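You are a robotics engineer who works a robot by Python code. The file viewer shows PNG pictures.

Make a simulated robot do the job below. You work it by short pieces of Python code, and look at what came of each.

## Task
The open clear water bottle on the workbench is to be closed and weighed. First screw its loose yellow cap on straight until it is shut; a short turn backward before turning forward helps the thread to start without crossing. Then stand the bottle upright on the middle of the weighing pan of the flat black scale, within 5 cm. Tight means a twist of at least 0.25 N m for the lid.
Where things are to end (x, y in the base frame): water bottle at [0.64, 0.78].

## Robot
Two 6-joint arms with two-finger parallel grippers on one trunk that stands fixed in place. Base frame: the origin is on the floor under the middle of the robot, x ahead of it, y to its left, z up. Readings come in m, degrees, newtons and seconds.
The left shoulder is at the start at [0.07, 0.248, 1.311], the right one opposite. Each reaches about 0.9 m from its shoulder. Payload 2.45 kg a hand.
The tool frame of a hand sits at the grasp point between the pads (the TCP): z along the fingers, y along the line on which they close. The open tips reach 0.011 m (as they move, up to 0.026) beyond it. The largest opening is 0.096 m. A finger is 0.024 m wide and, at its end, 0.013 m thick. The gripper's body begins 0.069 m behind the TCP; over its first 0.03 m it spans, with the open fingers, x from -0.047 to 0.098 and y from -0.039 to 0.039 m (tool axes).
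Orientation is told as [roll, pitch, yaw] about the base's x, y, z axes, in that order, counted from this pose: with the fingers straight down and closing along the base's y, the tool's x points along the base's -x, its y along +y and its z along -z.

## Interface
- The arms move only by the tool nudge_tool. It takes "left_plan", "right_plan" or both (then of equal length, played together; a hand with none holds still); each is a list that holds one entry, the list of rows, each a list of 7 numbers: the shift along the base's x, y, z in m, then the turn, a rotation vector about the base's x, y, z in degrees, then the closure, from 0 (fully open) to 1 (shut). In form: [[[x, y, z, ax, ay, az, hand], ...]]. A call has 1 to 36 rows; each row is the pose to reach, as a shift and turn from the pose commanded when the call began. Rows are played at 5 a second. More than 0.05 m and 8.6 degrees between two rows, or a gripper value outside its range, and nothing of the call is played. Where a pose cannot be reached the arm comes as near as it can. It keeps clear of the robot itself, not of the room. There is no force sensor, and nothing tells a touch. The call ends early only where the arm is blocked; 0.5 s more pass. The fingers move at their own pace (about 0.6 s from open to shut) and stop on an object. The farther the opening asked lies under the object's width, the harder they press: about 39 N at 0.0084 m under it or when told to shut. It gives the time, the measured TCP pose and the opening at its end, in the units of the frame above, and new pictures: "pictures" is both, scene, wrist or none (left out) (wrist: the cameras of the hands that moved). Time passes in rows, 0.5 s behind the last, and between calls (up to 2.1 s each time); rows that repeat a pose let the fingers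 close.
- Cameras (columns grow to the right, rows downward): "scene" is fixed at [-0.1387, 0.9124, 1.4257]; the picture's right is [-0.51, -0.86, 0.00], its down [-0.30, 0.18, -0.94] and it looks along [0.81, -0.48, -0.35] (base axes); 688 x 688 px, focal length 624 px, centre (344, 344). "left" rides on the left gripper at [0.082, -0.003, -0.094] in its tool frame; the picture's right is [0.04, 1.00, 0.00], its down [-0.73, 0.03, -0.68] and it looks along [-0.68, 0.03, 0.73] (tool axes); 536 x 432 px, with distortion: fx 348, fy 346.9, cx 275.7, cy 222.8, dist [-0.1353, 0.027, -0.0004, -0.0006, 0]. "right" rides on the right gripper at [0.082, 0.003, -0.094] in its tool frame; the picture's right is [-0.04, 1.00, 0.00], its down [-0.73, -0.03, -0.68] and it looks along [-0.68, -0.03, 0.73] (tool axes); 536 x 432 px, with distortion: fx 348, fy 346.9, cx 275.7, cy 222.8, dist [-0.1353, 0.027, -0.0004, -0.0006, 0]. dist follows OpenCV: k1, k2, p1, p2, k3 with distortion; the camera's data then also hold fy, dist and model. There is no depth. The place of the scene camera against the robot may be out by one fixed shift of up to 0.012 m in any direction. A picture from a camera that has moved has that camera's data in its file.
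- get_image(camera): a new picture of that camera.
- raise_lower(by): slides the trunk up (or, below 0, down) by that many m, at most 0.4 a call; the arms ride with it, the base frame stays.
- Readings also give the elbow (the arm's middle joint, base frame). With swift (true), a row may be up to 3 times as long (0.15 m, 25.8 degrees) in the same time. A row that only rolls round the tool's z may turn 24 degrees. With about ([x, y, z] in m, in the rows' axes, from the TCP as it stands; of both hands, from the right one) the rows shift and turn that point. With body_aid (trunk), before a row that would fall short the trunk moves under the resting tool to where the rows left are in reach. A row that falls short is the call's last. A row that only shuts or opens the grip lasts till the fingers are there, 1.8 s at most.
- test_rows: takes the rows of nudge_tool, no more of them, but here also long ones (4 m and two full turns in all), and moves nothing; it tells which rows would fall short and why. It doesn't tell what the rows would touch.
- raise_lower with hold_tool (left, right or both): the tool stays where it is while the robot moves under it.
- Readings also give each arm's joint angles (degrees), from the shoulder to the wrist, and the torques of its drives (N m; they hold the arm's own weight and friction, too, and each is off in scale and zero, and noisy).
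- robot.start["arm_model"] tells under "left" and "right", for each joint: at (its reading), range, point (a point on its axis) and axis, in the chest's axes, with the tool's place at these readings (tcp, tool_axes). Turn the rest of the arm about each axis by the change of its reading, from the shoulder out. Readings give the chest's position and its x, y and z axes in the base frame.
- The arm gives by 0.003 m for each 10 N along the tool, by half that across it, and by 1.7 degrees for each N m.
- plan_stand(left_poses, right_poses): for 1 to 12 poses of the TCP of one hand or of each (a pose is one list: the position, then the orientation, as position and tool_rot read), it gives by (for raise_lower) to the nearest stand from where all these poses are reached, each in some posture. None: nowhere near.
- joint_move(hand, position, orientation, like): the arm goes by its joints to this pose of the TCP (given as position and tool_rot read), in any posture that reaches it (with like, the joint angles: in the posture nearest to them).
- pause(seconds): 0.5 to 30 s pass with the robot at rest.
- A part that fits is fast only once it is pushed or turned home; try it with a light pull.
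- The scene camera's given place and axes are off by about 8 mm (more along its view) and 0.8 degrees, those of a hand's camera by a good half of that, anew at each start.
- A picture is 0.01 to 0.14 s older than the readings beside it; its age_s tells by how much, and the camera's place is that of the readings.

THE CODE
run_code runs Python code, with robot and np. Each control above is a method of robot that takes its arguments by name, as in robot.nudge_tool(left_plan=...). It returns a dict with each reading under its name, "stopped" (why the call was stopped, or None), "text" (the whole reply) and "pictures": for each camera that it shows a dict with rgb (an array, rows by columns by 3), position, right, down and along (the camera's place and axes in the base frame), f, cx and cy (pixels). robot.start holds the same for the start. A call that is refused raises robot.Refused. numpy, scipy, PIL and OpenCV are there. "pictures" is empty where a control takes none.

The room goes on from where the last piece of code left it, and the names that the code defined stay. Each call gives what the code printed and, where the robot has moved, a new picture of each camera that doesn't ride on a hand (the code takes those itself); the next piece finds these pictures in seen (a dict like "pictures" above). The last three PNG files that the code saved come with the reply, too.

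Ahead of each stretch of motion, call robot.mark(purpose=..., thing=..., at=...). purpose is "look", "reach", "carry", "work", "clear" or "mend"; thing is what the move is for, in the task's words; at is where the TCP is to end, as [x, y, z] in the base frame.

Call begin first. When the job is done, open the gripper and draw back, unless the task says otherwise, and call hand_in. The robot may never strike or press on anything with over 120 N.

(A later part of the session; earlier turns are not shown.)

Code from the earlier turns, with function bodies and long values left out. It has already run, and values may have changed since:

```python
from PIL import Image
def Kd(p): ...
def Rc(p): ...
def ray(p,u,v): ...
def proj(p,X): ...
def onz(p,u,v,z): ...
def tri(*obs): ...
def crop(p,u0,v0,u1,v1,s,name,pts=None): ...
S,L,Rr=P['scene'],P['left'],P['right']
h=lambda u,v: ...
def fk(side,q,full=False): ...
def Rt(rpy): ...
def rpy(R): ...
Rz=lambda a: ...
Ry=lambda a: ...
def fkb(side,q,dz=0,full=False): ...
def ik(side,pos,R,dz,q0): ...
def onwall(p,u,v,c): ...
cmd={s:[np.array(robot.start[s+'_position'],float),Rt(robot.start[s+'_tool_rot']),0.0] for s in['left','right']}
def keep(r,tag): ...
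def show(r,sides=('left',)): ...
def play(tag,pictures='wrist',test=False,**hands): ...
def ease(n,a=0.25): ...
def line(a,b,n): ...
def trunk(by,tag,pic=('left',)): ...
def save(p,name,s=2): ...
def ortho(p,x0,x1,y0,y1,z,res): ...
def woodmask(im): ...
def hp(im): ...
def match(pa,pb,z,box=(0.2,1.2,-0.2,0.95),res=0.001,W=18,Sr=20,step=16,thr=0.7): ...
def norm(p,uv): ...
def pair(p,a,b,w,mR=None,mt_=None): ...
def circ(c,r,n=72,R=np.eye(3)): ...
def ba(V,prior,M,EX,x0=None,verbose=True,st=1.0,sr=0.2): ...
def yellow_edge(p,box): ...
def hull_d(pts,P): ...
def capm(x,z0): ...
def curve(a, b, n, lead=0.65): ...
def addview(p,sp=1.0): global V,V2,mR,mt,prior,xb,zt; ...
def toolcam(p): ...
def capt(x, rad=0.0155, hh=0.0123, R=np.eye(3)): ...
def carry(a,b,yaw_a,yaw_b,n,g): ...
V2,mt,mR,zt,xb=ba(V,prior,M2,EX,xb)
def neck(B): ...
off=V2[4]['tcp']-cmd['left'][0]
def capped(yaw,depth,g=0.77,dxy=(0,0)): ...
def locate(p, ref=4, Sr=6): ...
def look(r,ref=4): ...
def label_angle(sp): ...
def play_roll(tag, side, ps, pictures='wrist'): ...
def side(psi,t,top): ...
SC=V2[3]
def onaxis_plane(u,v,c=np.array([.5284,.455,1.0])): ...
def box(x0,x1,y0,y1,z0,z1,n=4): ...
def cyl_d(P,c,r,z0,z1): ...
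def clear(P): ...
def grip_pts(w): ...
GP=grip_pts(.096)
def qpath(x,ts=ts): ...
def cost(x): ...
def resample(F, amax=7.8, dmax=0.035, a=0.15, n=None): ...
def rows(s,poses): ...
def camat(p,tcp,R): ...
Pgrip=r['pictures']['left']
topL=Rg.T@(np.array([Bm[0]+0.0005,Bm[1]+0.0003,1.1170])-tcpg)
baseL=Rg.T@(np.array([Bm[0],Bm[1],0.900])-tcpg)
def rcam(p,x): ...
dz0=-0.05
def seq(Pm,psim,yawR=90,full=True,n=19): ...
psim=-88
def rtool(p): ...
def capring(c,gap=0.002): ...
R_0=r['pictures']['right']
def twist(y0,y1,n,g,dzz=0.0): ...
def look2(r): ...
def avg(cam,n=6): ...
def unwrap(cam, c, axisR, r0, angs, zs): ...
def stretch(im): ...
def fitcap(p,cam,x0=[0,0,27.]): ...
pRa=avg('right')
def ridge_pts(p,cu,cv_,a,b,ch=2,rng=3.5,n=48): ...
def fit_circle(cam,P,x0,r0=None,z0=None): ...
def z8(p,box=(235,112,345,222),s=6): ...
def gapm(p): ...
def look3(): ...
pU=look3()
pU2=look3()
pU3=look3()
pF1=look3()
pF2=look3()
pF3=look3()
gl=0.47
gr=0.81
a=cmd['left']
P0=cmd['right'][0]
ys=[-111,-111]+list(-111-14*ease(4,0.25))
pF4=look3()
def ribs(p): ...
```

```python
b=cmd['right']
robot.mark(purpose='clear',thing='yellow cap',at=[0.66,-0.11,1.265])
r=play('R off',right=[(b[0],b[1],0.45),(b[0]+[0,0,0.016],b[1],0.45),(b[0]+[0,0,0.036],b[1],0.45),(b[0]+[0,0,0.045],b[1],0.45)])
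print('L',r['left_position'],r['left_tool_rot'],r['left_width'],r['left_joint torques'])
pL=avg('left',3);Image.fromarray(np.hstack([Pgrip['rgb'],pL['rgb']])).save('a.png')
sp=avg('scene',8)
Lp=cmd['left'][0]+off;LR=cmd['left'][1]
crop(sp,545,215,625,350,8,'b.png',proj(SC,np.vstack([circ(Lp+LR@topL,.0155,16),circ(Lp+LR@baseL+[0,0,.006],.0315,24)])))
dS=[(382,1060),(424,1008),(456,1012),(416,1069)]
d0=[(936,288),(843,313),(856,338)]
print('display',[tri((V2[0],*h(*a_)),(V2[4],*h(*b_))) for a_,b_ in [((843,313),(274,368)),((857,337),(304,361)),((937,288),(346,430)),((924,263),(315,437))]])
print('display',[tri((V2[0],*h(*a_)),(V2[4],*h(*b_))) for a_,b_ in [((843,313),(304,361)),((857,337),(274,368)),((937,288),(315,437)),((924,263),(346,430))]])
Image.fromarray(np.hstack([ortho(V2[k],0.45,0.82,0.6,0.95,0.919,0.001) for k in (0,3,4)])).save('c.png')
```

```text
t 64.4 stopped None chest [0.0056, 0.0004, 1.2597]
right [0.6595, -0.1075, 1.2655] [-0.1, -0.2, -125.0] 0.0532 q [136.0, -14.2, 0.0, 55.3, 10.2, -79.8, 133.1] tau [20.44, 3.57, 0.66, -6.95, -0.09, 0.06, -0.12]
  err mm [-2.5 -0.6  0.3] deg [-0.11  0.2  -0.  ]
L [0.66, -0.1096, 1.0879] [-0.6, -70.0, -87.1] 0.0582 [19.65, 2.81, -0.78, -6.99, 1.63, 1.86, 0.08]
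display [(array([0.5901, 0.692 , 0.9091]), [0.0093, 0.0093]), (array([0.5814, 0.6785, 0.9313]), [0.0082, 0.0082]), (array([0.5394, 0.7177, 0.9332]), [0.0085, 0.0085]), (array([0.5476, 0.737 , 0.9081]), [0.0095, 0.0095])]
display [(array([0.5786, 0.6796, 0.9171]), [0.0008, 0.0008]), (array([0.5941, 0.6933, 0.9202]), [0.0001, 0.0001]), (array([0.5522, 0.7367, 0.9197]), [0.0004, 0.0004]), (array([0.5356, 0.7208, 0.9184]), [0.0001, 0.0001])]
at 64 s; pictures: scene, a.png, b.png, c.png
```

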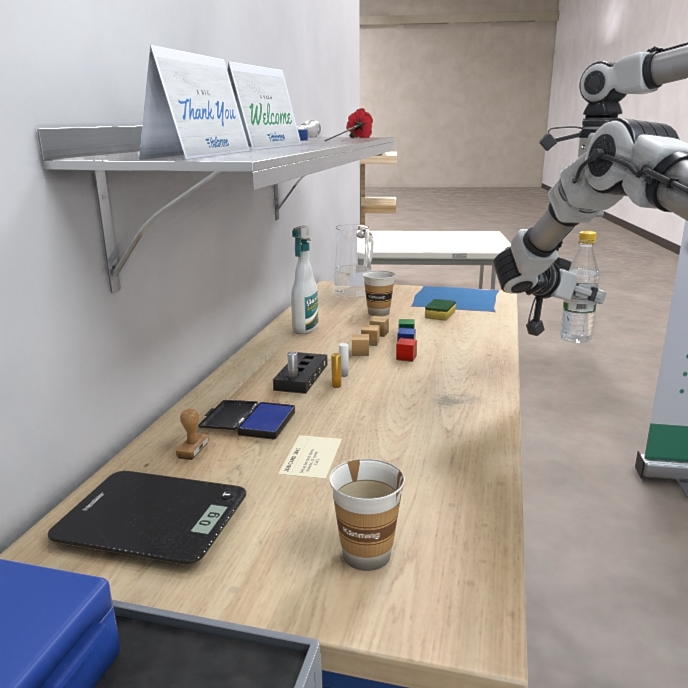

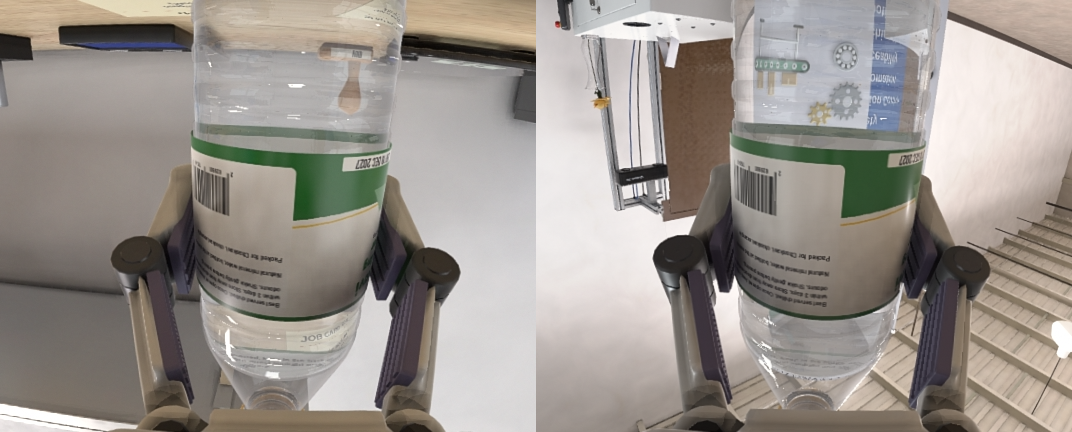

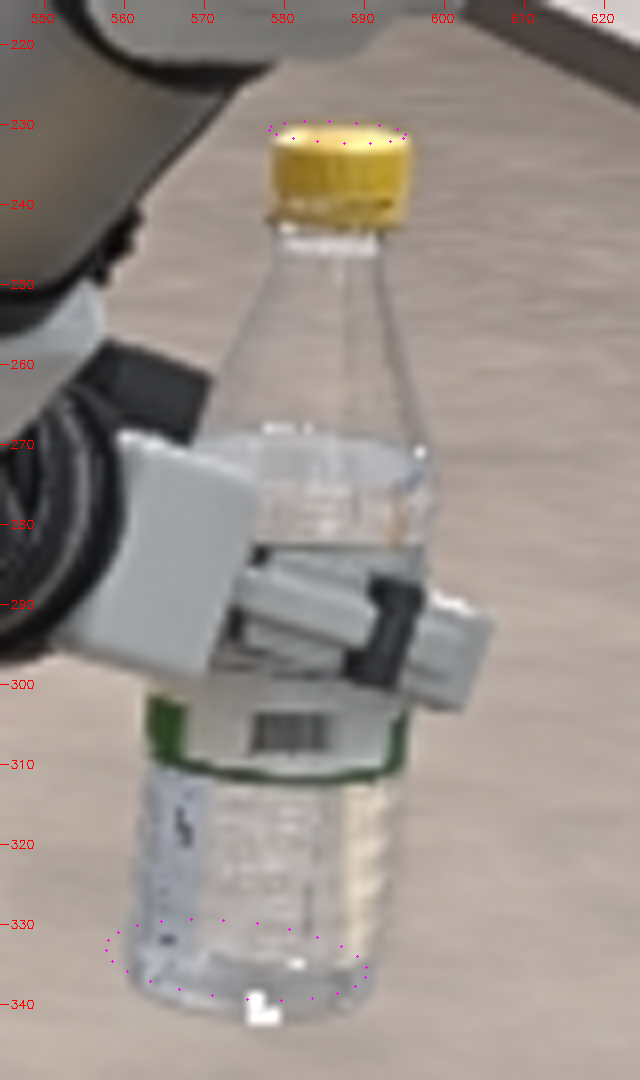

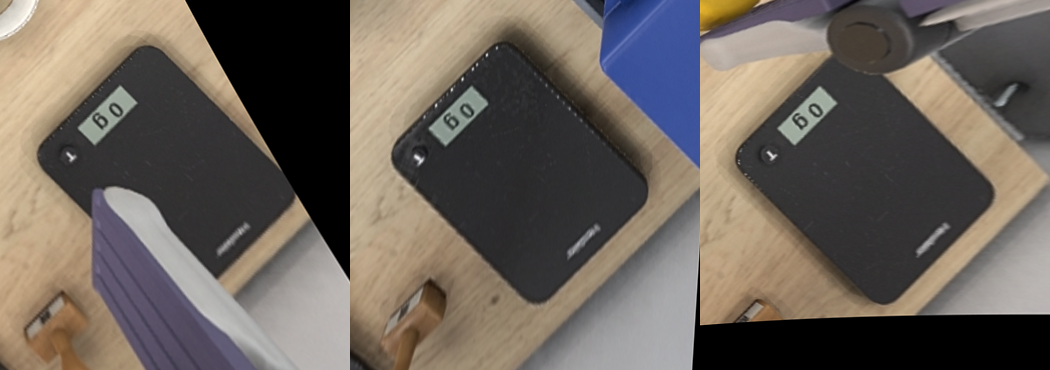

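```python
psiS=32;RS=side(psiS,70,False)
base_t=np.array([0.637,0.781,0.919])
PS=base_t-RS@baseL+[0,0,0.0005];print(PS)
a=cmd['left'];A0=a[0]+off
F=[]
for t in np.linspace(0,1,200):
    u=1-(1-min(1,t/0.94))**1.25
    xy=A0[:2]+(PS[:2]-A0[:2])*u+np.array([-0.03*np.sin(np.pi*u),0])
    zc=np.interp(t,[0,.1,.45,.76,1],[A0[2],A0[2],1.105,1.105,1.105]);k=np.clip((t-.76)/.24,0,1);z=zc-(1.105-PS[2]-0.012)*k**2
    w=min(1,u/0.85);F.append((np.array([*xy,z])-off,side(psim+(psiS-psim)*(1-(1-w)**1.3),70,False),gl))
ps=resample(F,amax=7.0,dmax=0.040,a=0.16);print(len(ps),play('t',test=True,left=ps+[(PS-off-[0,0,.002],RS,gl),(PS-off-RS[:,2]*.06,RS,0)]))
GB=grip_pts(.06);q=r['left_joint angles']
for P_,R_,_ in ps[::2]+ps[-1:]:
    q,e_=ik('left',P_+off,R_,dz0,q);pts=fkb('left',q,dz0,True)[2]
    fa=np.linspace(pts[3],pts[5],8);arm=np.vstack([fa+d*.065 for d in np.r_[np.eye(3),-np.eye(3),[[.7,.7,0]]]])
    bot=np.vstack([circ(P_+off+R_@baseL,.033,8),circ(P_+off+R_@topL,.016,8)])
    c=clear(np.vstack([P_+off+GB@R_.T,arm,bot]));print((P_+off).round(3),q.round(0),{k:float(v) for k,v in c.items() if k!='bottle'})
```

```text
[0.6377 0.7812 1.0182]
29 every row is in reach
[ 0.659 -0.106  1.09 ] [111. -18.   0.  66. -86.  67.  48.] {'cup': 0.421, 'table': 0.116, 'shelf': 0.284}
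[ 0.656 -0.076  1.09 ] [115. -16.   0.  76. -80.  65.  41.] {'cup': 0.388, 'table': 0.116, 'shelf': 0.282}
[ 0.648 -0.017  1.09 ] [120. -12.   0.  92. -70.  63.  30.] {'cup': 0.327, 'table': 0.116, 'shelf': 0.282}
[0.639 0.055 1.092] [124.  -6.   0. 105. -58.  61.  19.] {'cup': 0.27, 'table': 0.093, 'shelf': 0.287}
[0.632 0.129 1.095] [127.   2.   0. 115. -47.  60.   9.] {'cup': 0.224, 'table': 0.096, 'shelf': 0.283}
[0.625 0.206 1.098] [129.  11.   0. 121. -36.  60.  -1.] {'cup': 0.197, 'table': 0.099, 'shelf': 0.266}
[0.621 0.285 1.101] [132.  22.   0. 124. -26.  58. -11.] {'cup': 0.178, 'table': 0.102, 'shelf': 0.218}
[0.618 0.364 1.104] [134.  32.   0. 124. -18.  57. -20.] {'cup': 0.134, 'table': 0.105, 'shelf': 0.172}
[0.618 0.444 1.105] [136.  41.   0. 120.  -9.  55. -28.] {'cup': 0.089, 'table': 0.106, 'shelf': 0.134}
[0.621 0.523 1.105] [137.  48.   0. 114.  -3.  52. -35.] {'cup': 0.051, 'table': 0.106, 'shelf': 0.113}
[0.625 0.602 1.105] [137.  53.   0. 105.   2.  48. -39.] {'cup': 0.037, 'table': 0.106, 'shelf': 0.112}
[0.63  0.681 1.105] [136.  57.   0.  92.   1.  38. -40.] {'cup': 0.065, 'table': 0.106, 'shelf': 0.112}
[0.636 0.755 1.085] [127.  58.   0.  77. -12.  28. -25.] {'cup': 0.098, 'table': 0.086, 'shelf': 0.14}
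[0.638 0.781 1.047] [116.  55.   0.  68. -23.  27.  -7.] {'cup': 0.076, 'table': 0.048, 'shelf': 0.18}
[0.638 0.781 1.03 ] [113.  54.   0.  66. -24.  29.  -3.] {'cup': 0.062, 'table': 0.031, 'shelf': 0.186}
[0.638 0.781 1.03 ] [113.  54.   0.  66. -24.  29.  -3.] {'cup': 0.062, 'table': 0.031, 'shelf': 0.186}
at 64 s; pictures: scene
```

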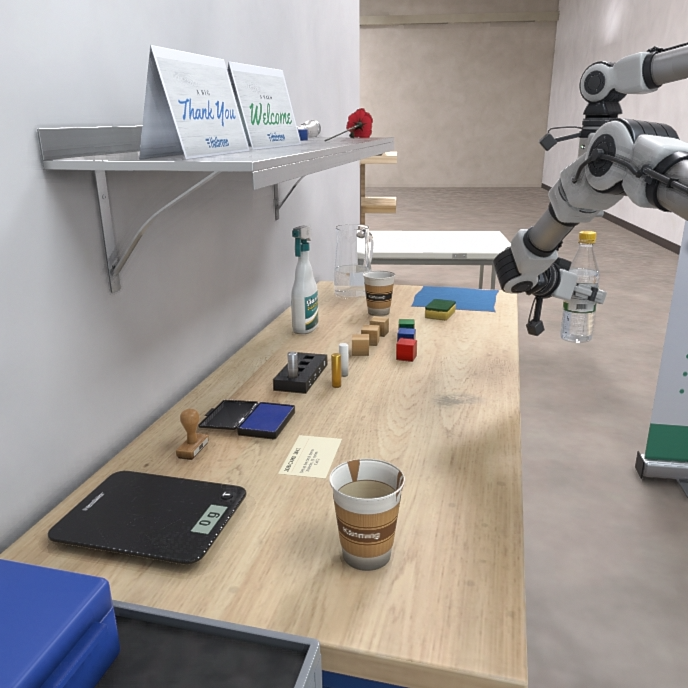

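```python
F=[]
for t in np.linspace(0,1,200):
    u=1-(1-min(1,t/0.94))**1.25
    xy=A0[:2]+(PS[:2]-A0[:2])*u+np.array([-0.012*np.sin(np.pi*u),0])
    k=np.clip((t-.74)/.26,0,1);z=np.interp(t,[0,.08,.45,1],[A0[2],A0[2],1.12,1.12])-(1.12-PS[2]-0.012)*k**2
    w=min(1,u/0.85);F.append((np.array([*xy,z])-off,side(psim+(psiS-psim)*(1-(1-w)**1.3),70,False),gl))
ps=resample(F,amax=7.0,dmax=0.040,a=0.16);t_=play('t',test=True,left=ps)
mc=min(clear(P_+off+GB@R_.T)['cup'] for P_,R_,_ in ps);print(t_,mc)
if 'every' in t_ and mc>0.045:
    robot.mark(purpose='carry',thing='water bottle',at=[0.638,0.781,1.018])
    r=play('over scale',left=ps)
    save(r['pictures']['left'],'a.png')
    sp=avg('scene',4);Lp=cmd['left'][0]+off;LR=cmd['left'][1]
    crop(sp,40,330,300,590,4,'b.png',proj(SC,np.vstack([circ(Lp+LR@topL,.0155,16),circ(Lp+LR@baseL+[0,0,.006],.0315,24),circ([.64,.78,.919],.05,36)])))
```

```text
every row is in reach 0.055
t 71.3 stopped None chest [0.0058, 0.0041, 1.2601]
left [0.637, 0.782, 1.0288] [0.5, -69.9, 31.5] 0.0582 q [114.5, 55.1, 0.0, 68.1, -23.5, 29.6, -5.6] tau [13.9, -6.42, -0.64, -7.41, -0.18, 2.74, 0.15]
  err mm [-3.2 -0.4  0.4] deg [ 0.09  0.18 -0.03]
at 71 s; pictures: scene, a.png, b.png
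```

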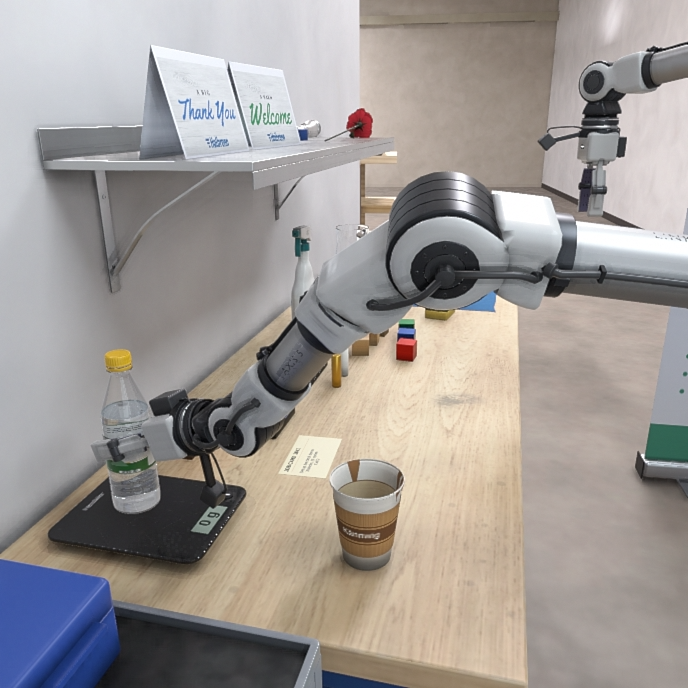

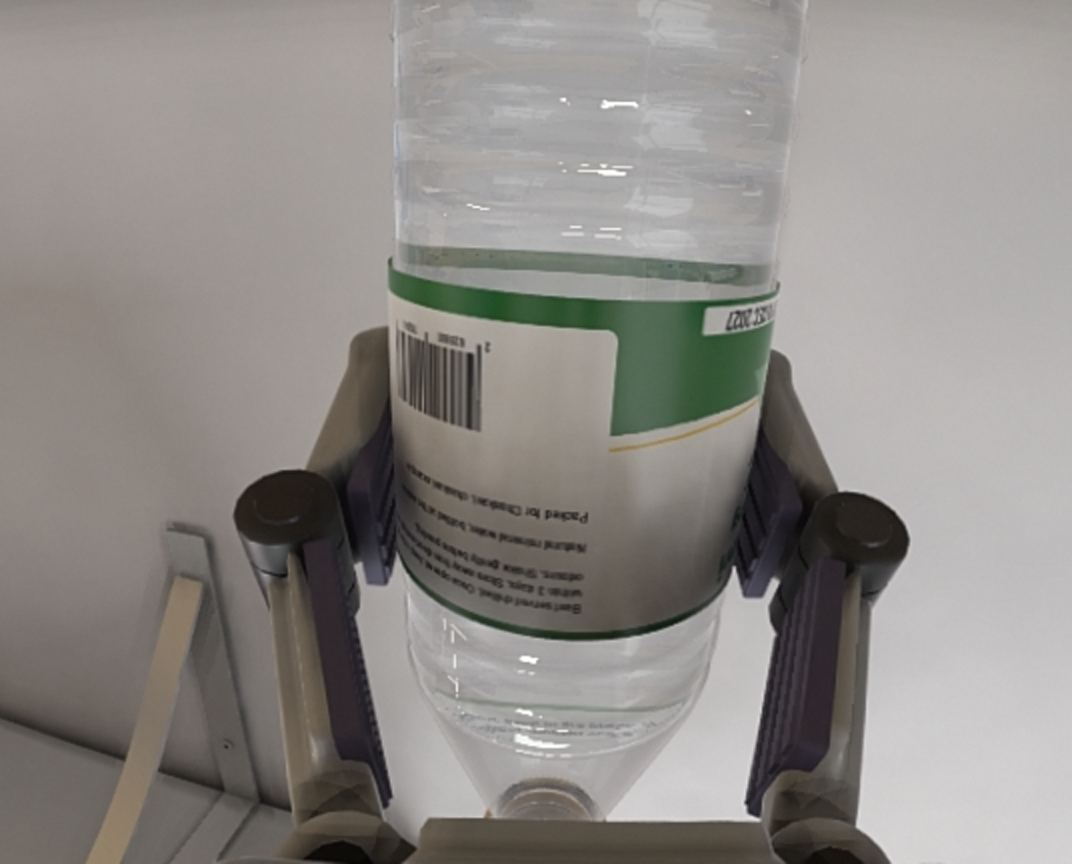

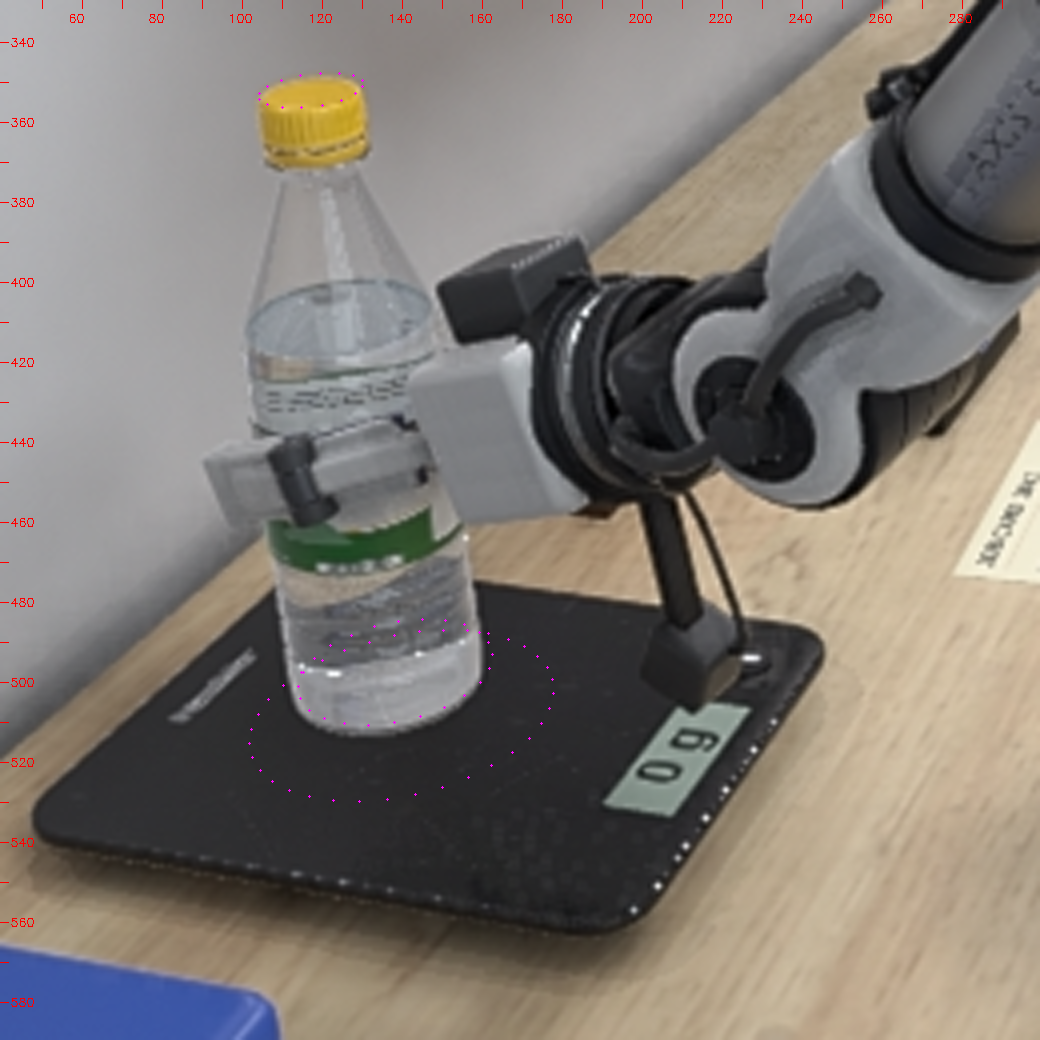

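```python
RS2=side(psiS,69.1,False);tg=cmd['left'][0]+[0,0,-0.0130]
r=play('set down',left=line(cmd['left'],(tg,RS2,gl),4))
sp=avg('scene',3);crop(sp,40,330,300,590,4,'b.png')
```

```text
t 72.5 stopped None chest [0.0057, 0.0037, 1.2601]
left [0.6367, 0.7828, 1.0172] [0.2, -68.7, 31.8] 0.0582 q [112.4, 54.5, 0.0, 66.7, -24.4, 28.8, -2.9] tau [13.56, -5.83, -0.98, -7.04, -0.22, 2.35, 0.17]
  err mm [-3.5  0.4  1.8] deg [-0.15  0.38 -0.01]
at 73 s; pictures: scene, b.png
```

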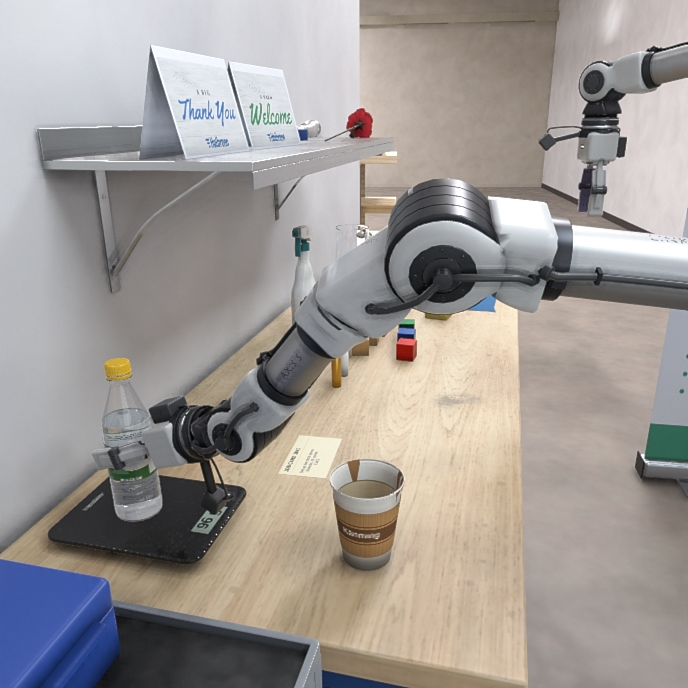

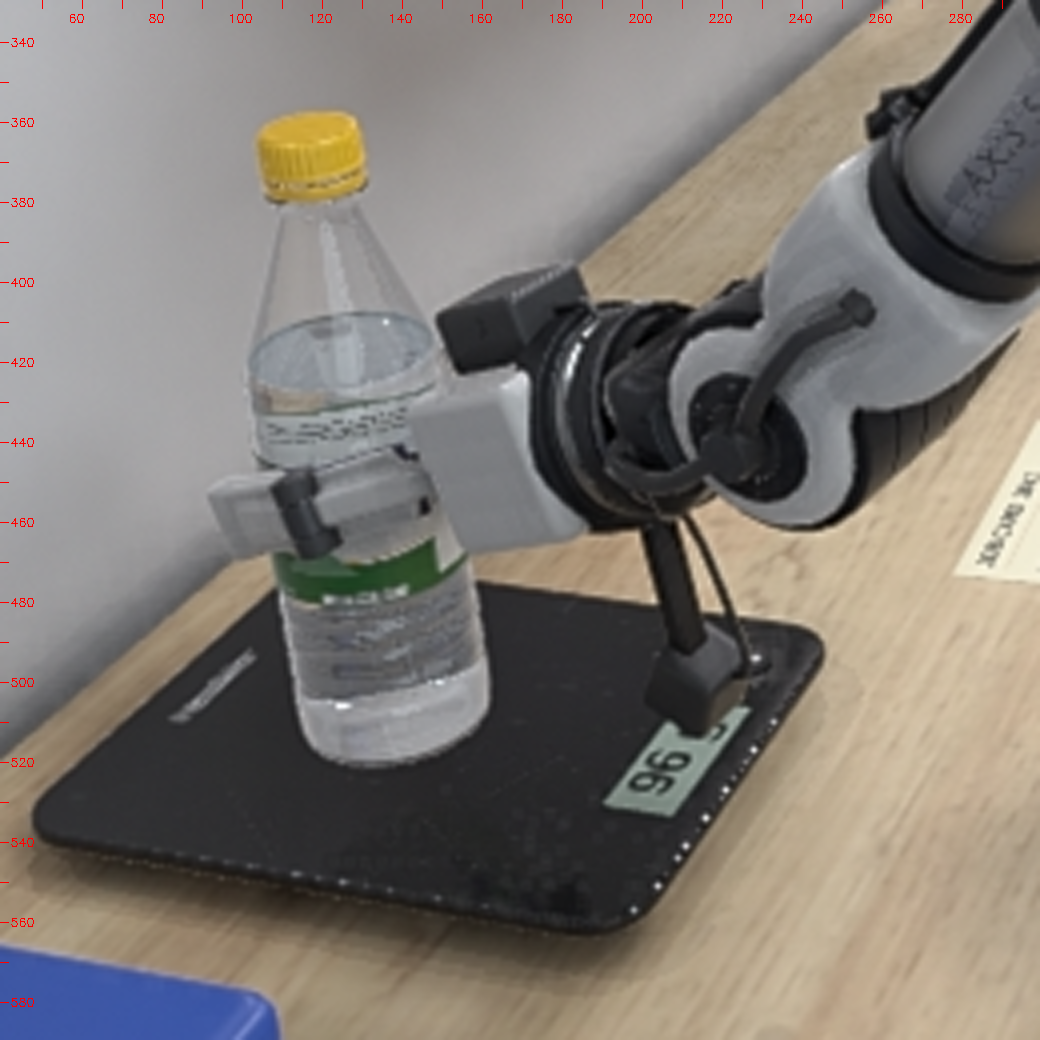

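```python
a=cmd['left'];P1=a[0]+[0,0,-0.001];d=np.array([np.cos(np.radians(psiS)),np.sin(np.radians(psiS)),0])
P2=P1-d*0.10+[0,0,0.09]
ps=[(P1,a[1],gl),(P1,a[1],0.0)]+line((P1,a[1],0.0),(P2,a[1],0.0),7)
t_=play('t',test=True,left=ps)
cc=[(clear(P_+off+GP@R_.T)['cup'],round(cyl_d(P_+off+GP@R_.T,np.array([.637,.781]),.0325,.919,1.06),3)) for P_,R_,_ in ps];print(t_,np.array(cc).T)
if 'every' in t_ and min(c[0] for c in cc)>0.03:
    robot.mark(purpose='clear',thing='water bottle',at=[float(x) for x in (P2+off).round(3)])
    r=play('leave',left=ps)
    pL=avg('left',6);save(pL,'a.png')
    sp=avg('scene',6)
    crop(sp,40,330,300,590,4,'b.png',proj(SC,np.vstack([circ([.64,.78,1.1355],.0155,16),circ([.64,.78,.925],.0315,24),circ([.64,.78,.919],.05,36)])))
```

```text
left hand would fall short: row 8, 9 (row 8: the arm can't take that pose from this posture; short by 0.012 m and 0.0 degrees; the last pose is in reach with the trunk moved by 0.05 m; with body_aid the robot looks for a place from which the rows are in reach) [[0.053 0.053 0.056 0.064 0.071 0.062 0.05  0.043 0.041]
 [0.015 0.015 0.015 0.016 0.021 0.036 0.055 0.072 0.079]]
at 73 s; pictures: scene
```

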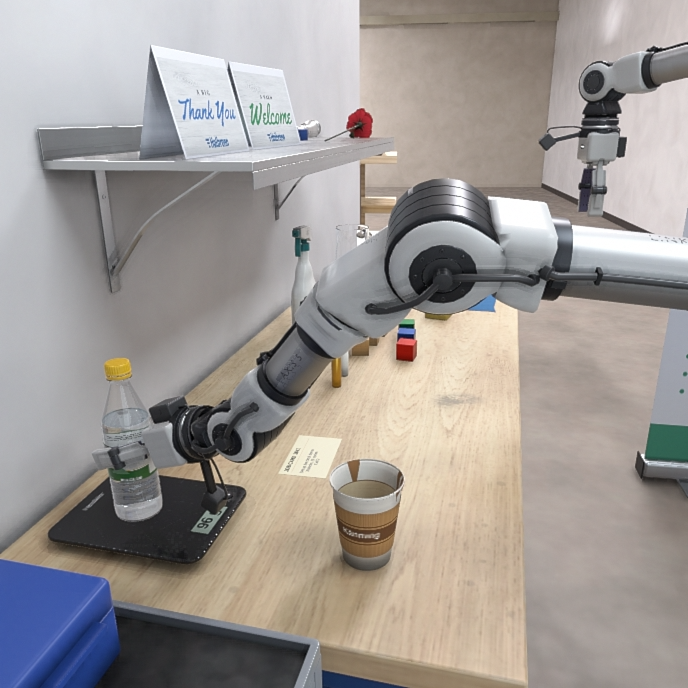

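```python
best=None
for back,up in [(0.10,0.07),(0.095,0.06),(0.09,0.07),(0.085,0.06),(0.08,0.05)]:
    P2=P1-d*back+[0,0,up]
    ps=[(P1,a[1],gl),(P1,a[1],0.0)]+line((P1,a[1],0.0),(P2,a[1],0.0),6)
    t_=play('t',test=True,left=ps)
    cc=np.array([(clear(P_+off+GP@R_.T)['cup'],round(cyl_d(P_+off+GP@R_.T,np.array([.637,.781]),.0325,.919,1.06),3)) for P_,R_,_ in ps]);print(back,up,t_[:60],cc[:,0].min(),cc[-1,1])
    if best is None and 'every' in t_ and cc[:,0].min()>0.035: best=(ps,P2)
if best:
    robot.mark(purpose='clear',thing='water bottle',at=[float(x) for x in (best[1]+off).round(3)])
    r=play('leave',left=best[0])
    pL=avg('left',6);save(pL,'a.png')
    sp=avg('scene',6)
    crop(sp,40,330,300,590,4,'b.png',proj(SC,np.vstack([circ([.64,.78,1.1355],.0155,16),circ([.64,.78,.925],.0315,24),circ([.64,.78,.919],.05,36)])))
```

```text
0.1 0.07 left hand would fall short: row 7, 8 (row 7: the arm can't t 0.035 0.072
0.095 0.06 every row is in reach 0.033 0.065
0.09 0.07 every row is in reach 0.041 0.064
0.085 0.06 every row is in reach 0.041 0.057
0.08 0.05 every row is in reach 0.043 0.05
t 75.4 stopped None chest [0.0045, 0.0023, 1.2598]
left [0.5673, 0.7335, 1.0823] [-0.1, -69.1, 32.2] 0.0959 q [162.1, 89.3, 0.0, 95.1, 9.7, 35.4, -87.9] tau [6.58, -13.23, -0.79, 0.6, -1.07, -0.07, 0.11]
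  err mm [ 3.4 -1.2 -2.1] deg [-0.03 -0.02  0.11]
at 75 s; pictures: scene, a.png, b.png
```

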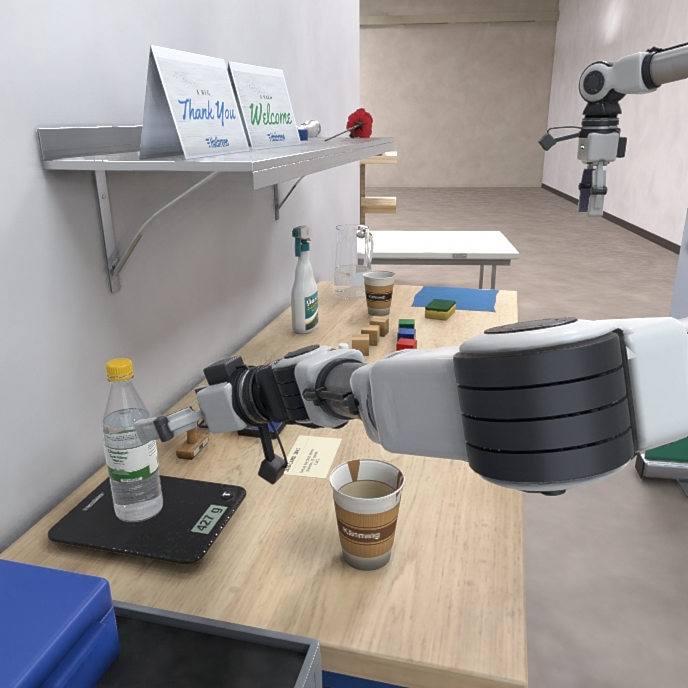

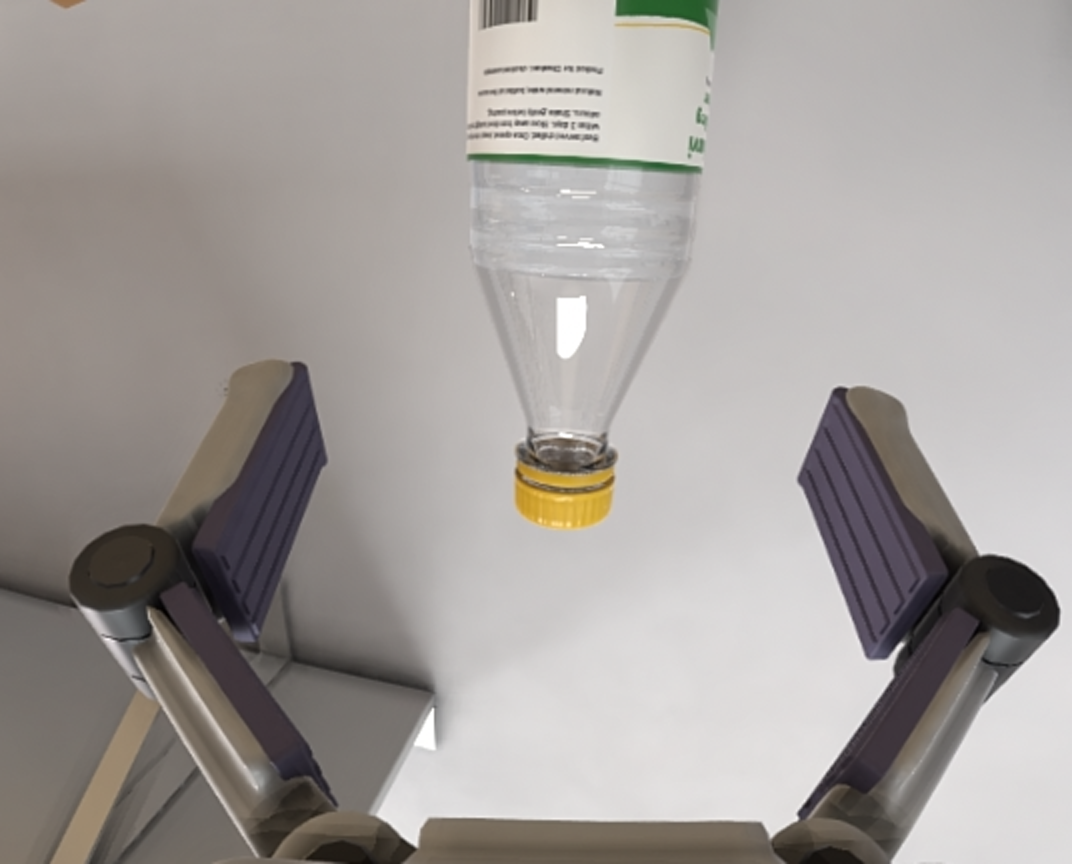

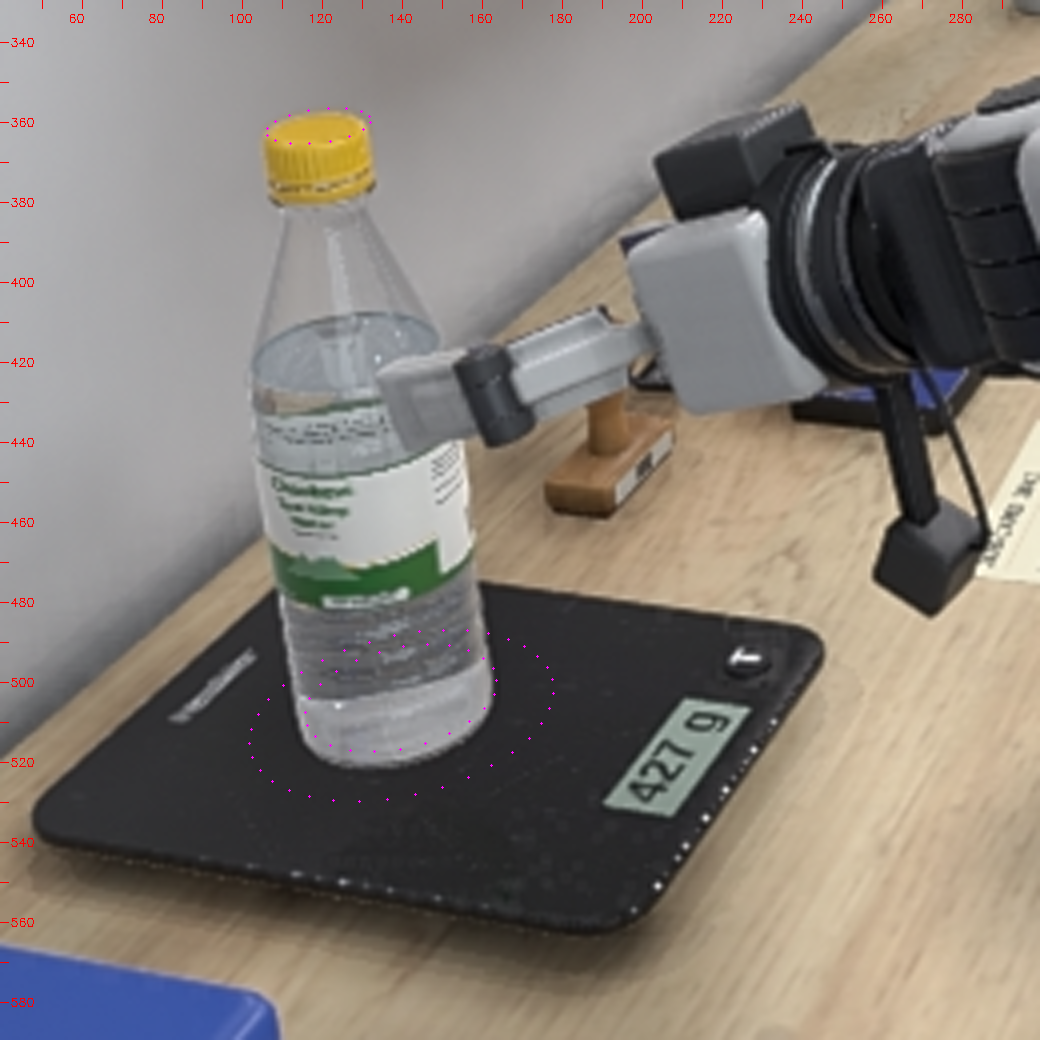

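```python
pL=avg('left',10);Image.fromarray(z8(pL,(248,205,318,275),14)).save('a.png')
W=camat(pL,np.array(r['left_position']),Rt(r['left_tool_rot']))
print('cap centre',tri((W,282,250),(SC,119.5,367)))
sp=avg('scene',4)
dif=np.abs(sp['rgb'].astype(int)-S['rgb'].astype(int)).max(2).clip(0,80)*3
Image.fromarray(np.hstack([sp['rgb'],np.dstack([dif]*3).astype('u1')])).save('b.png')
print(r['left_elbow'])
```

```text
cap centre (array([0.6341, 0.7814, 1.1301]), [0.0007, 0.0007])
[0.1007, 0.6252, 1.2558]
at 75 s; pictures: a.png, b.png
```

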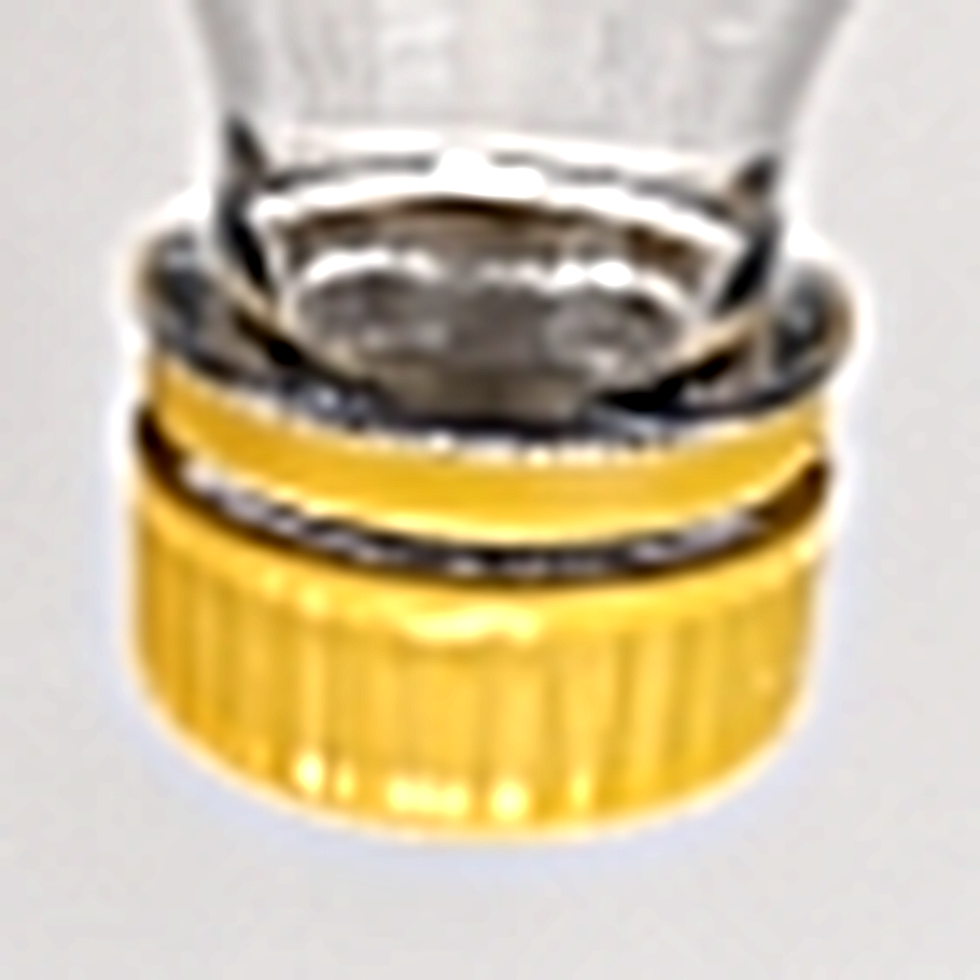

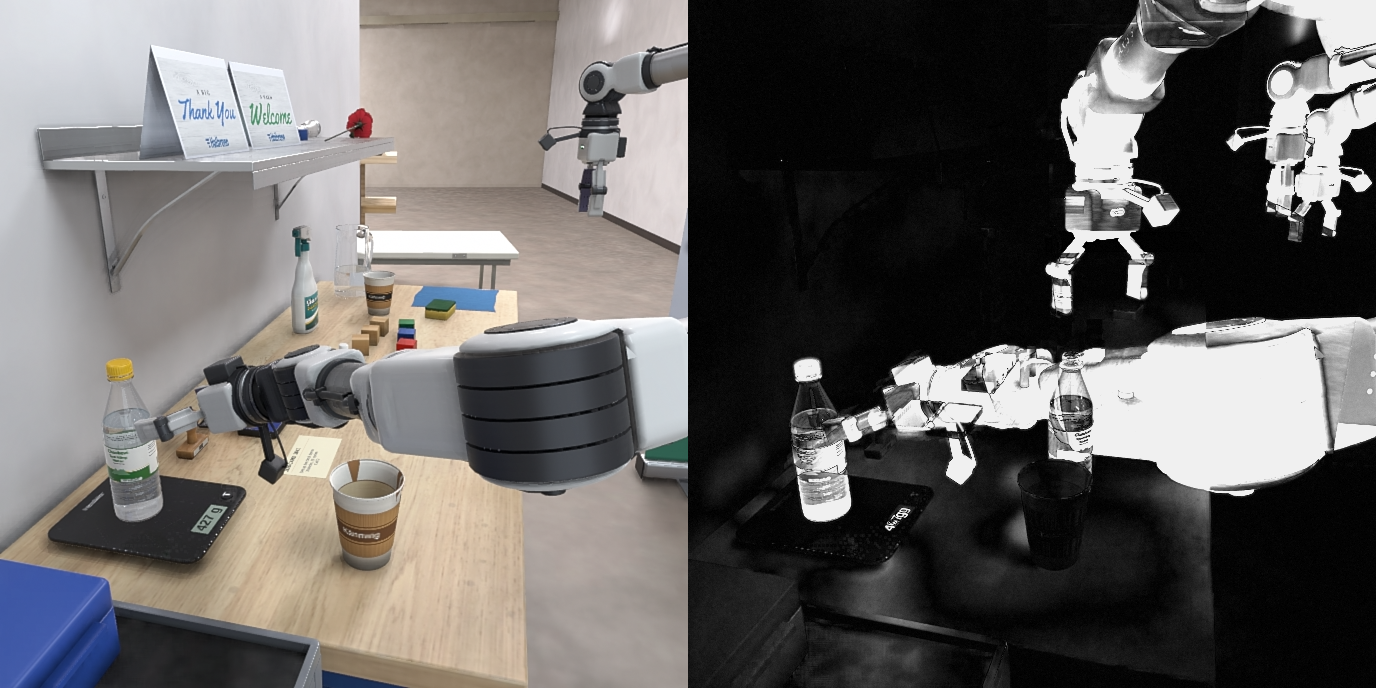

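Request:
hand_in()

```text
Handed in.
```

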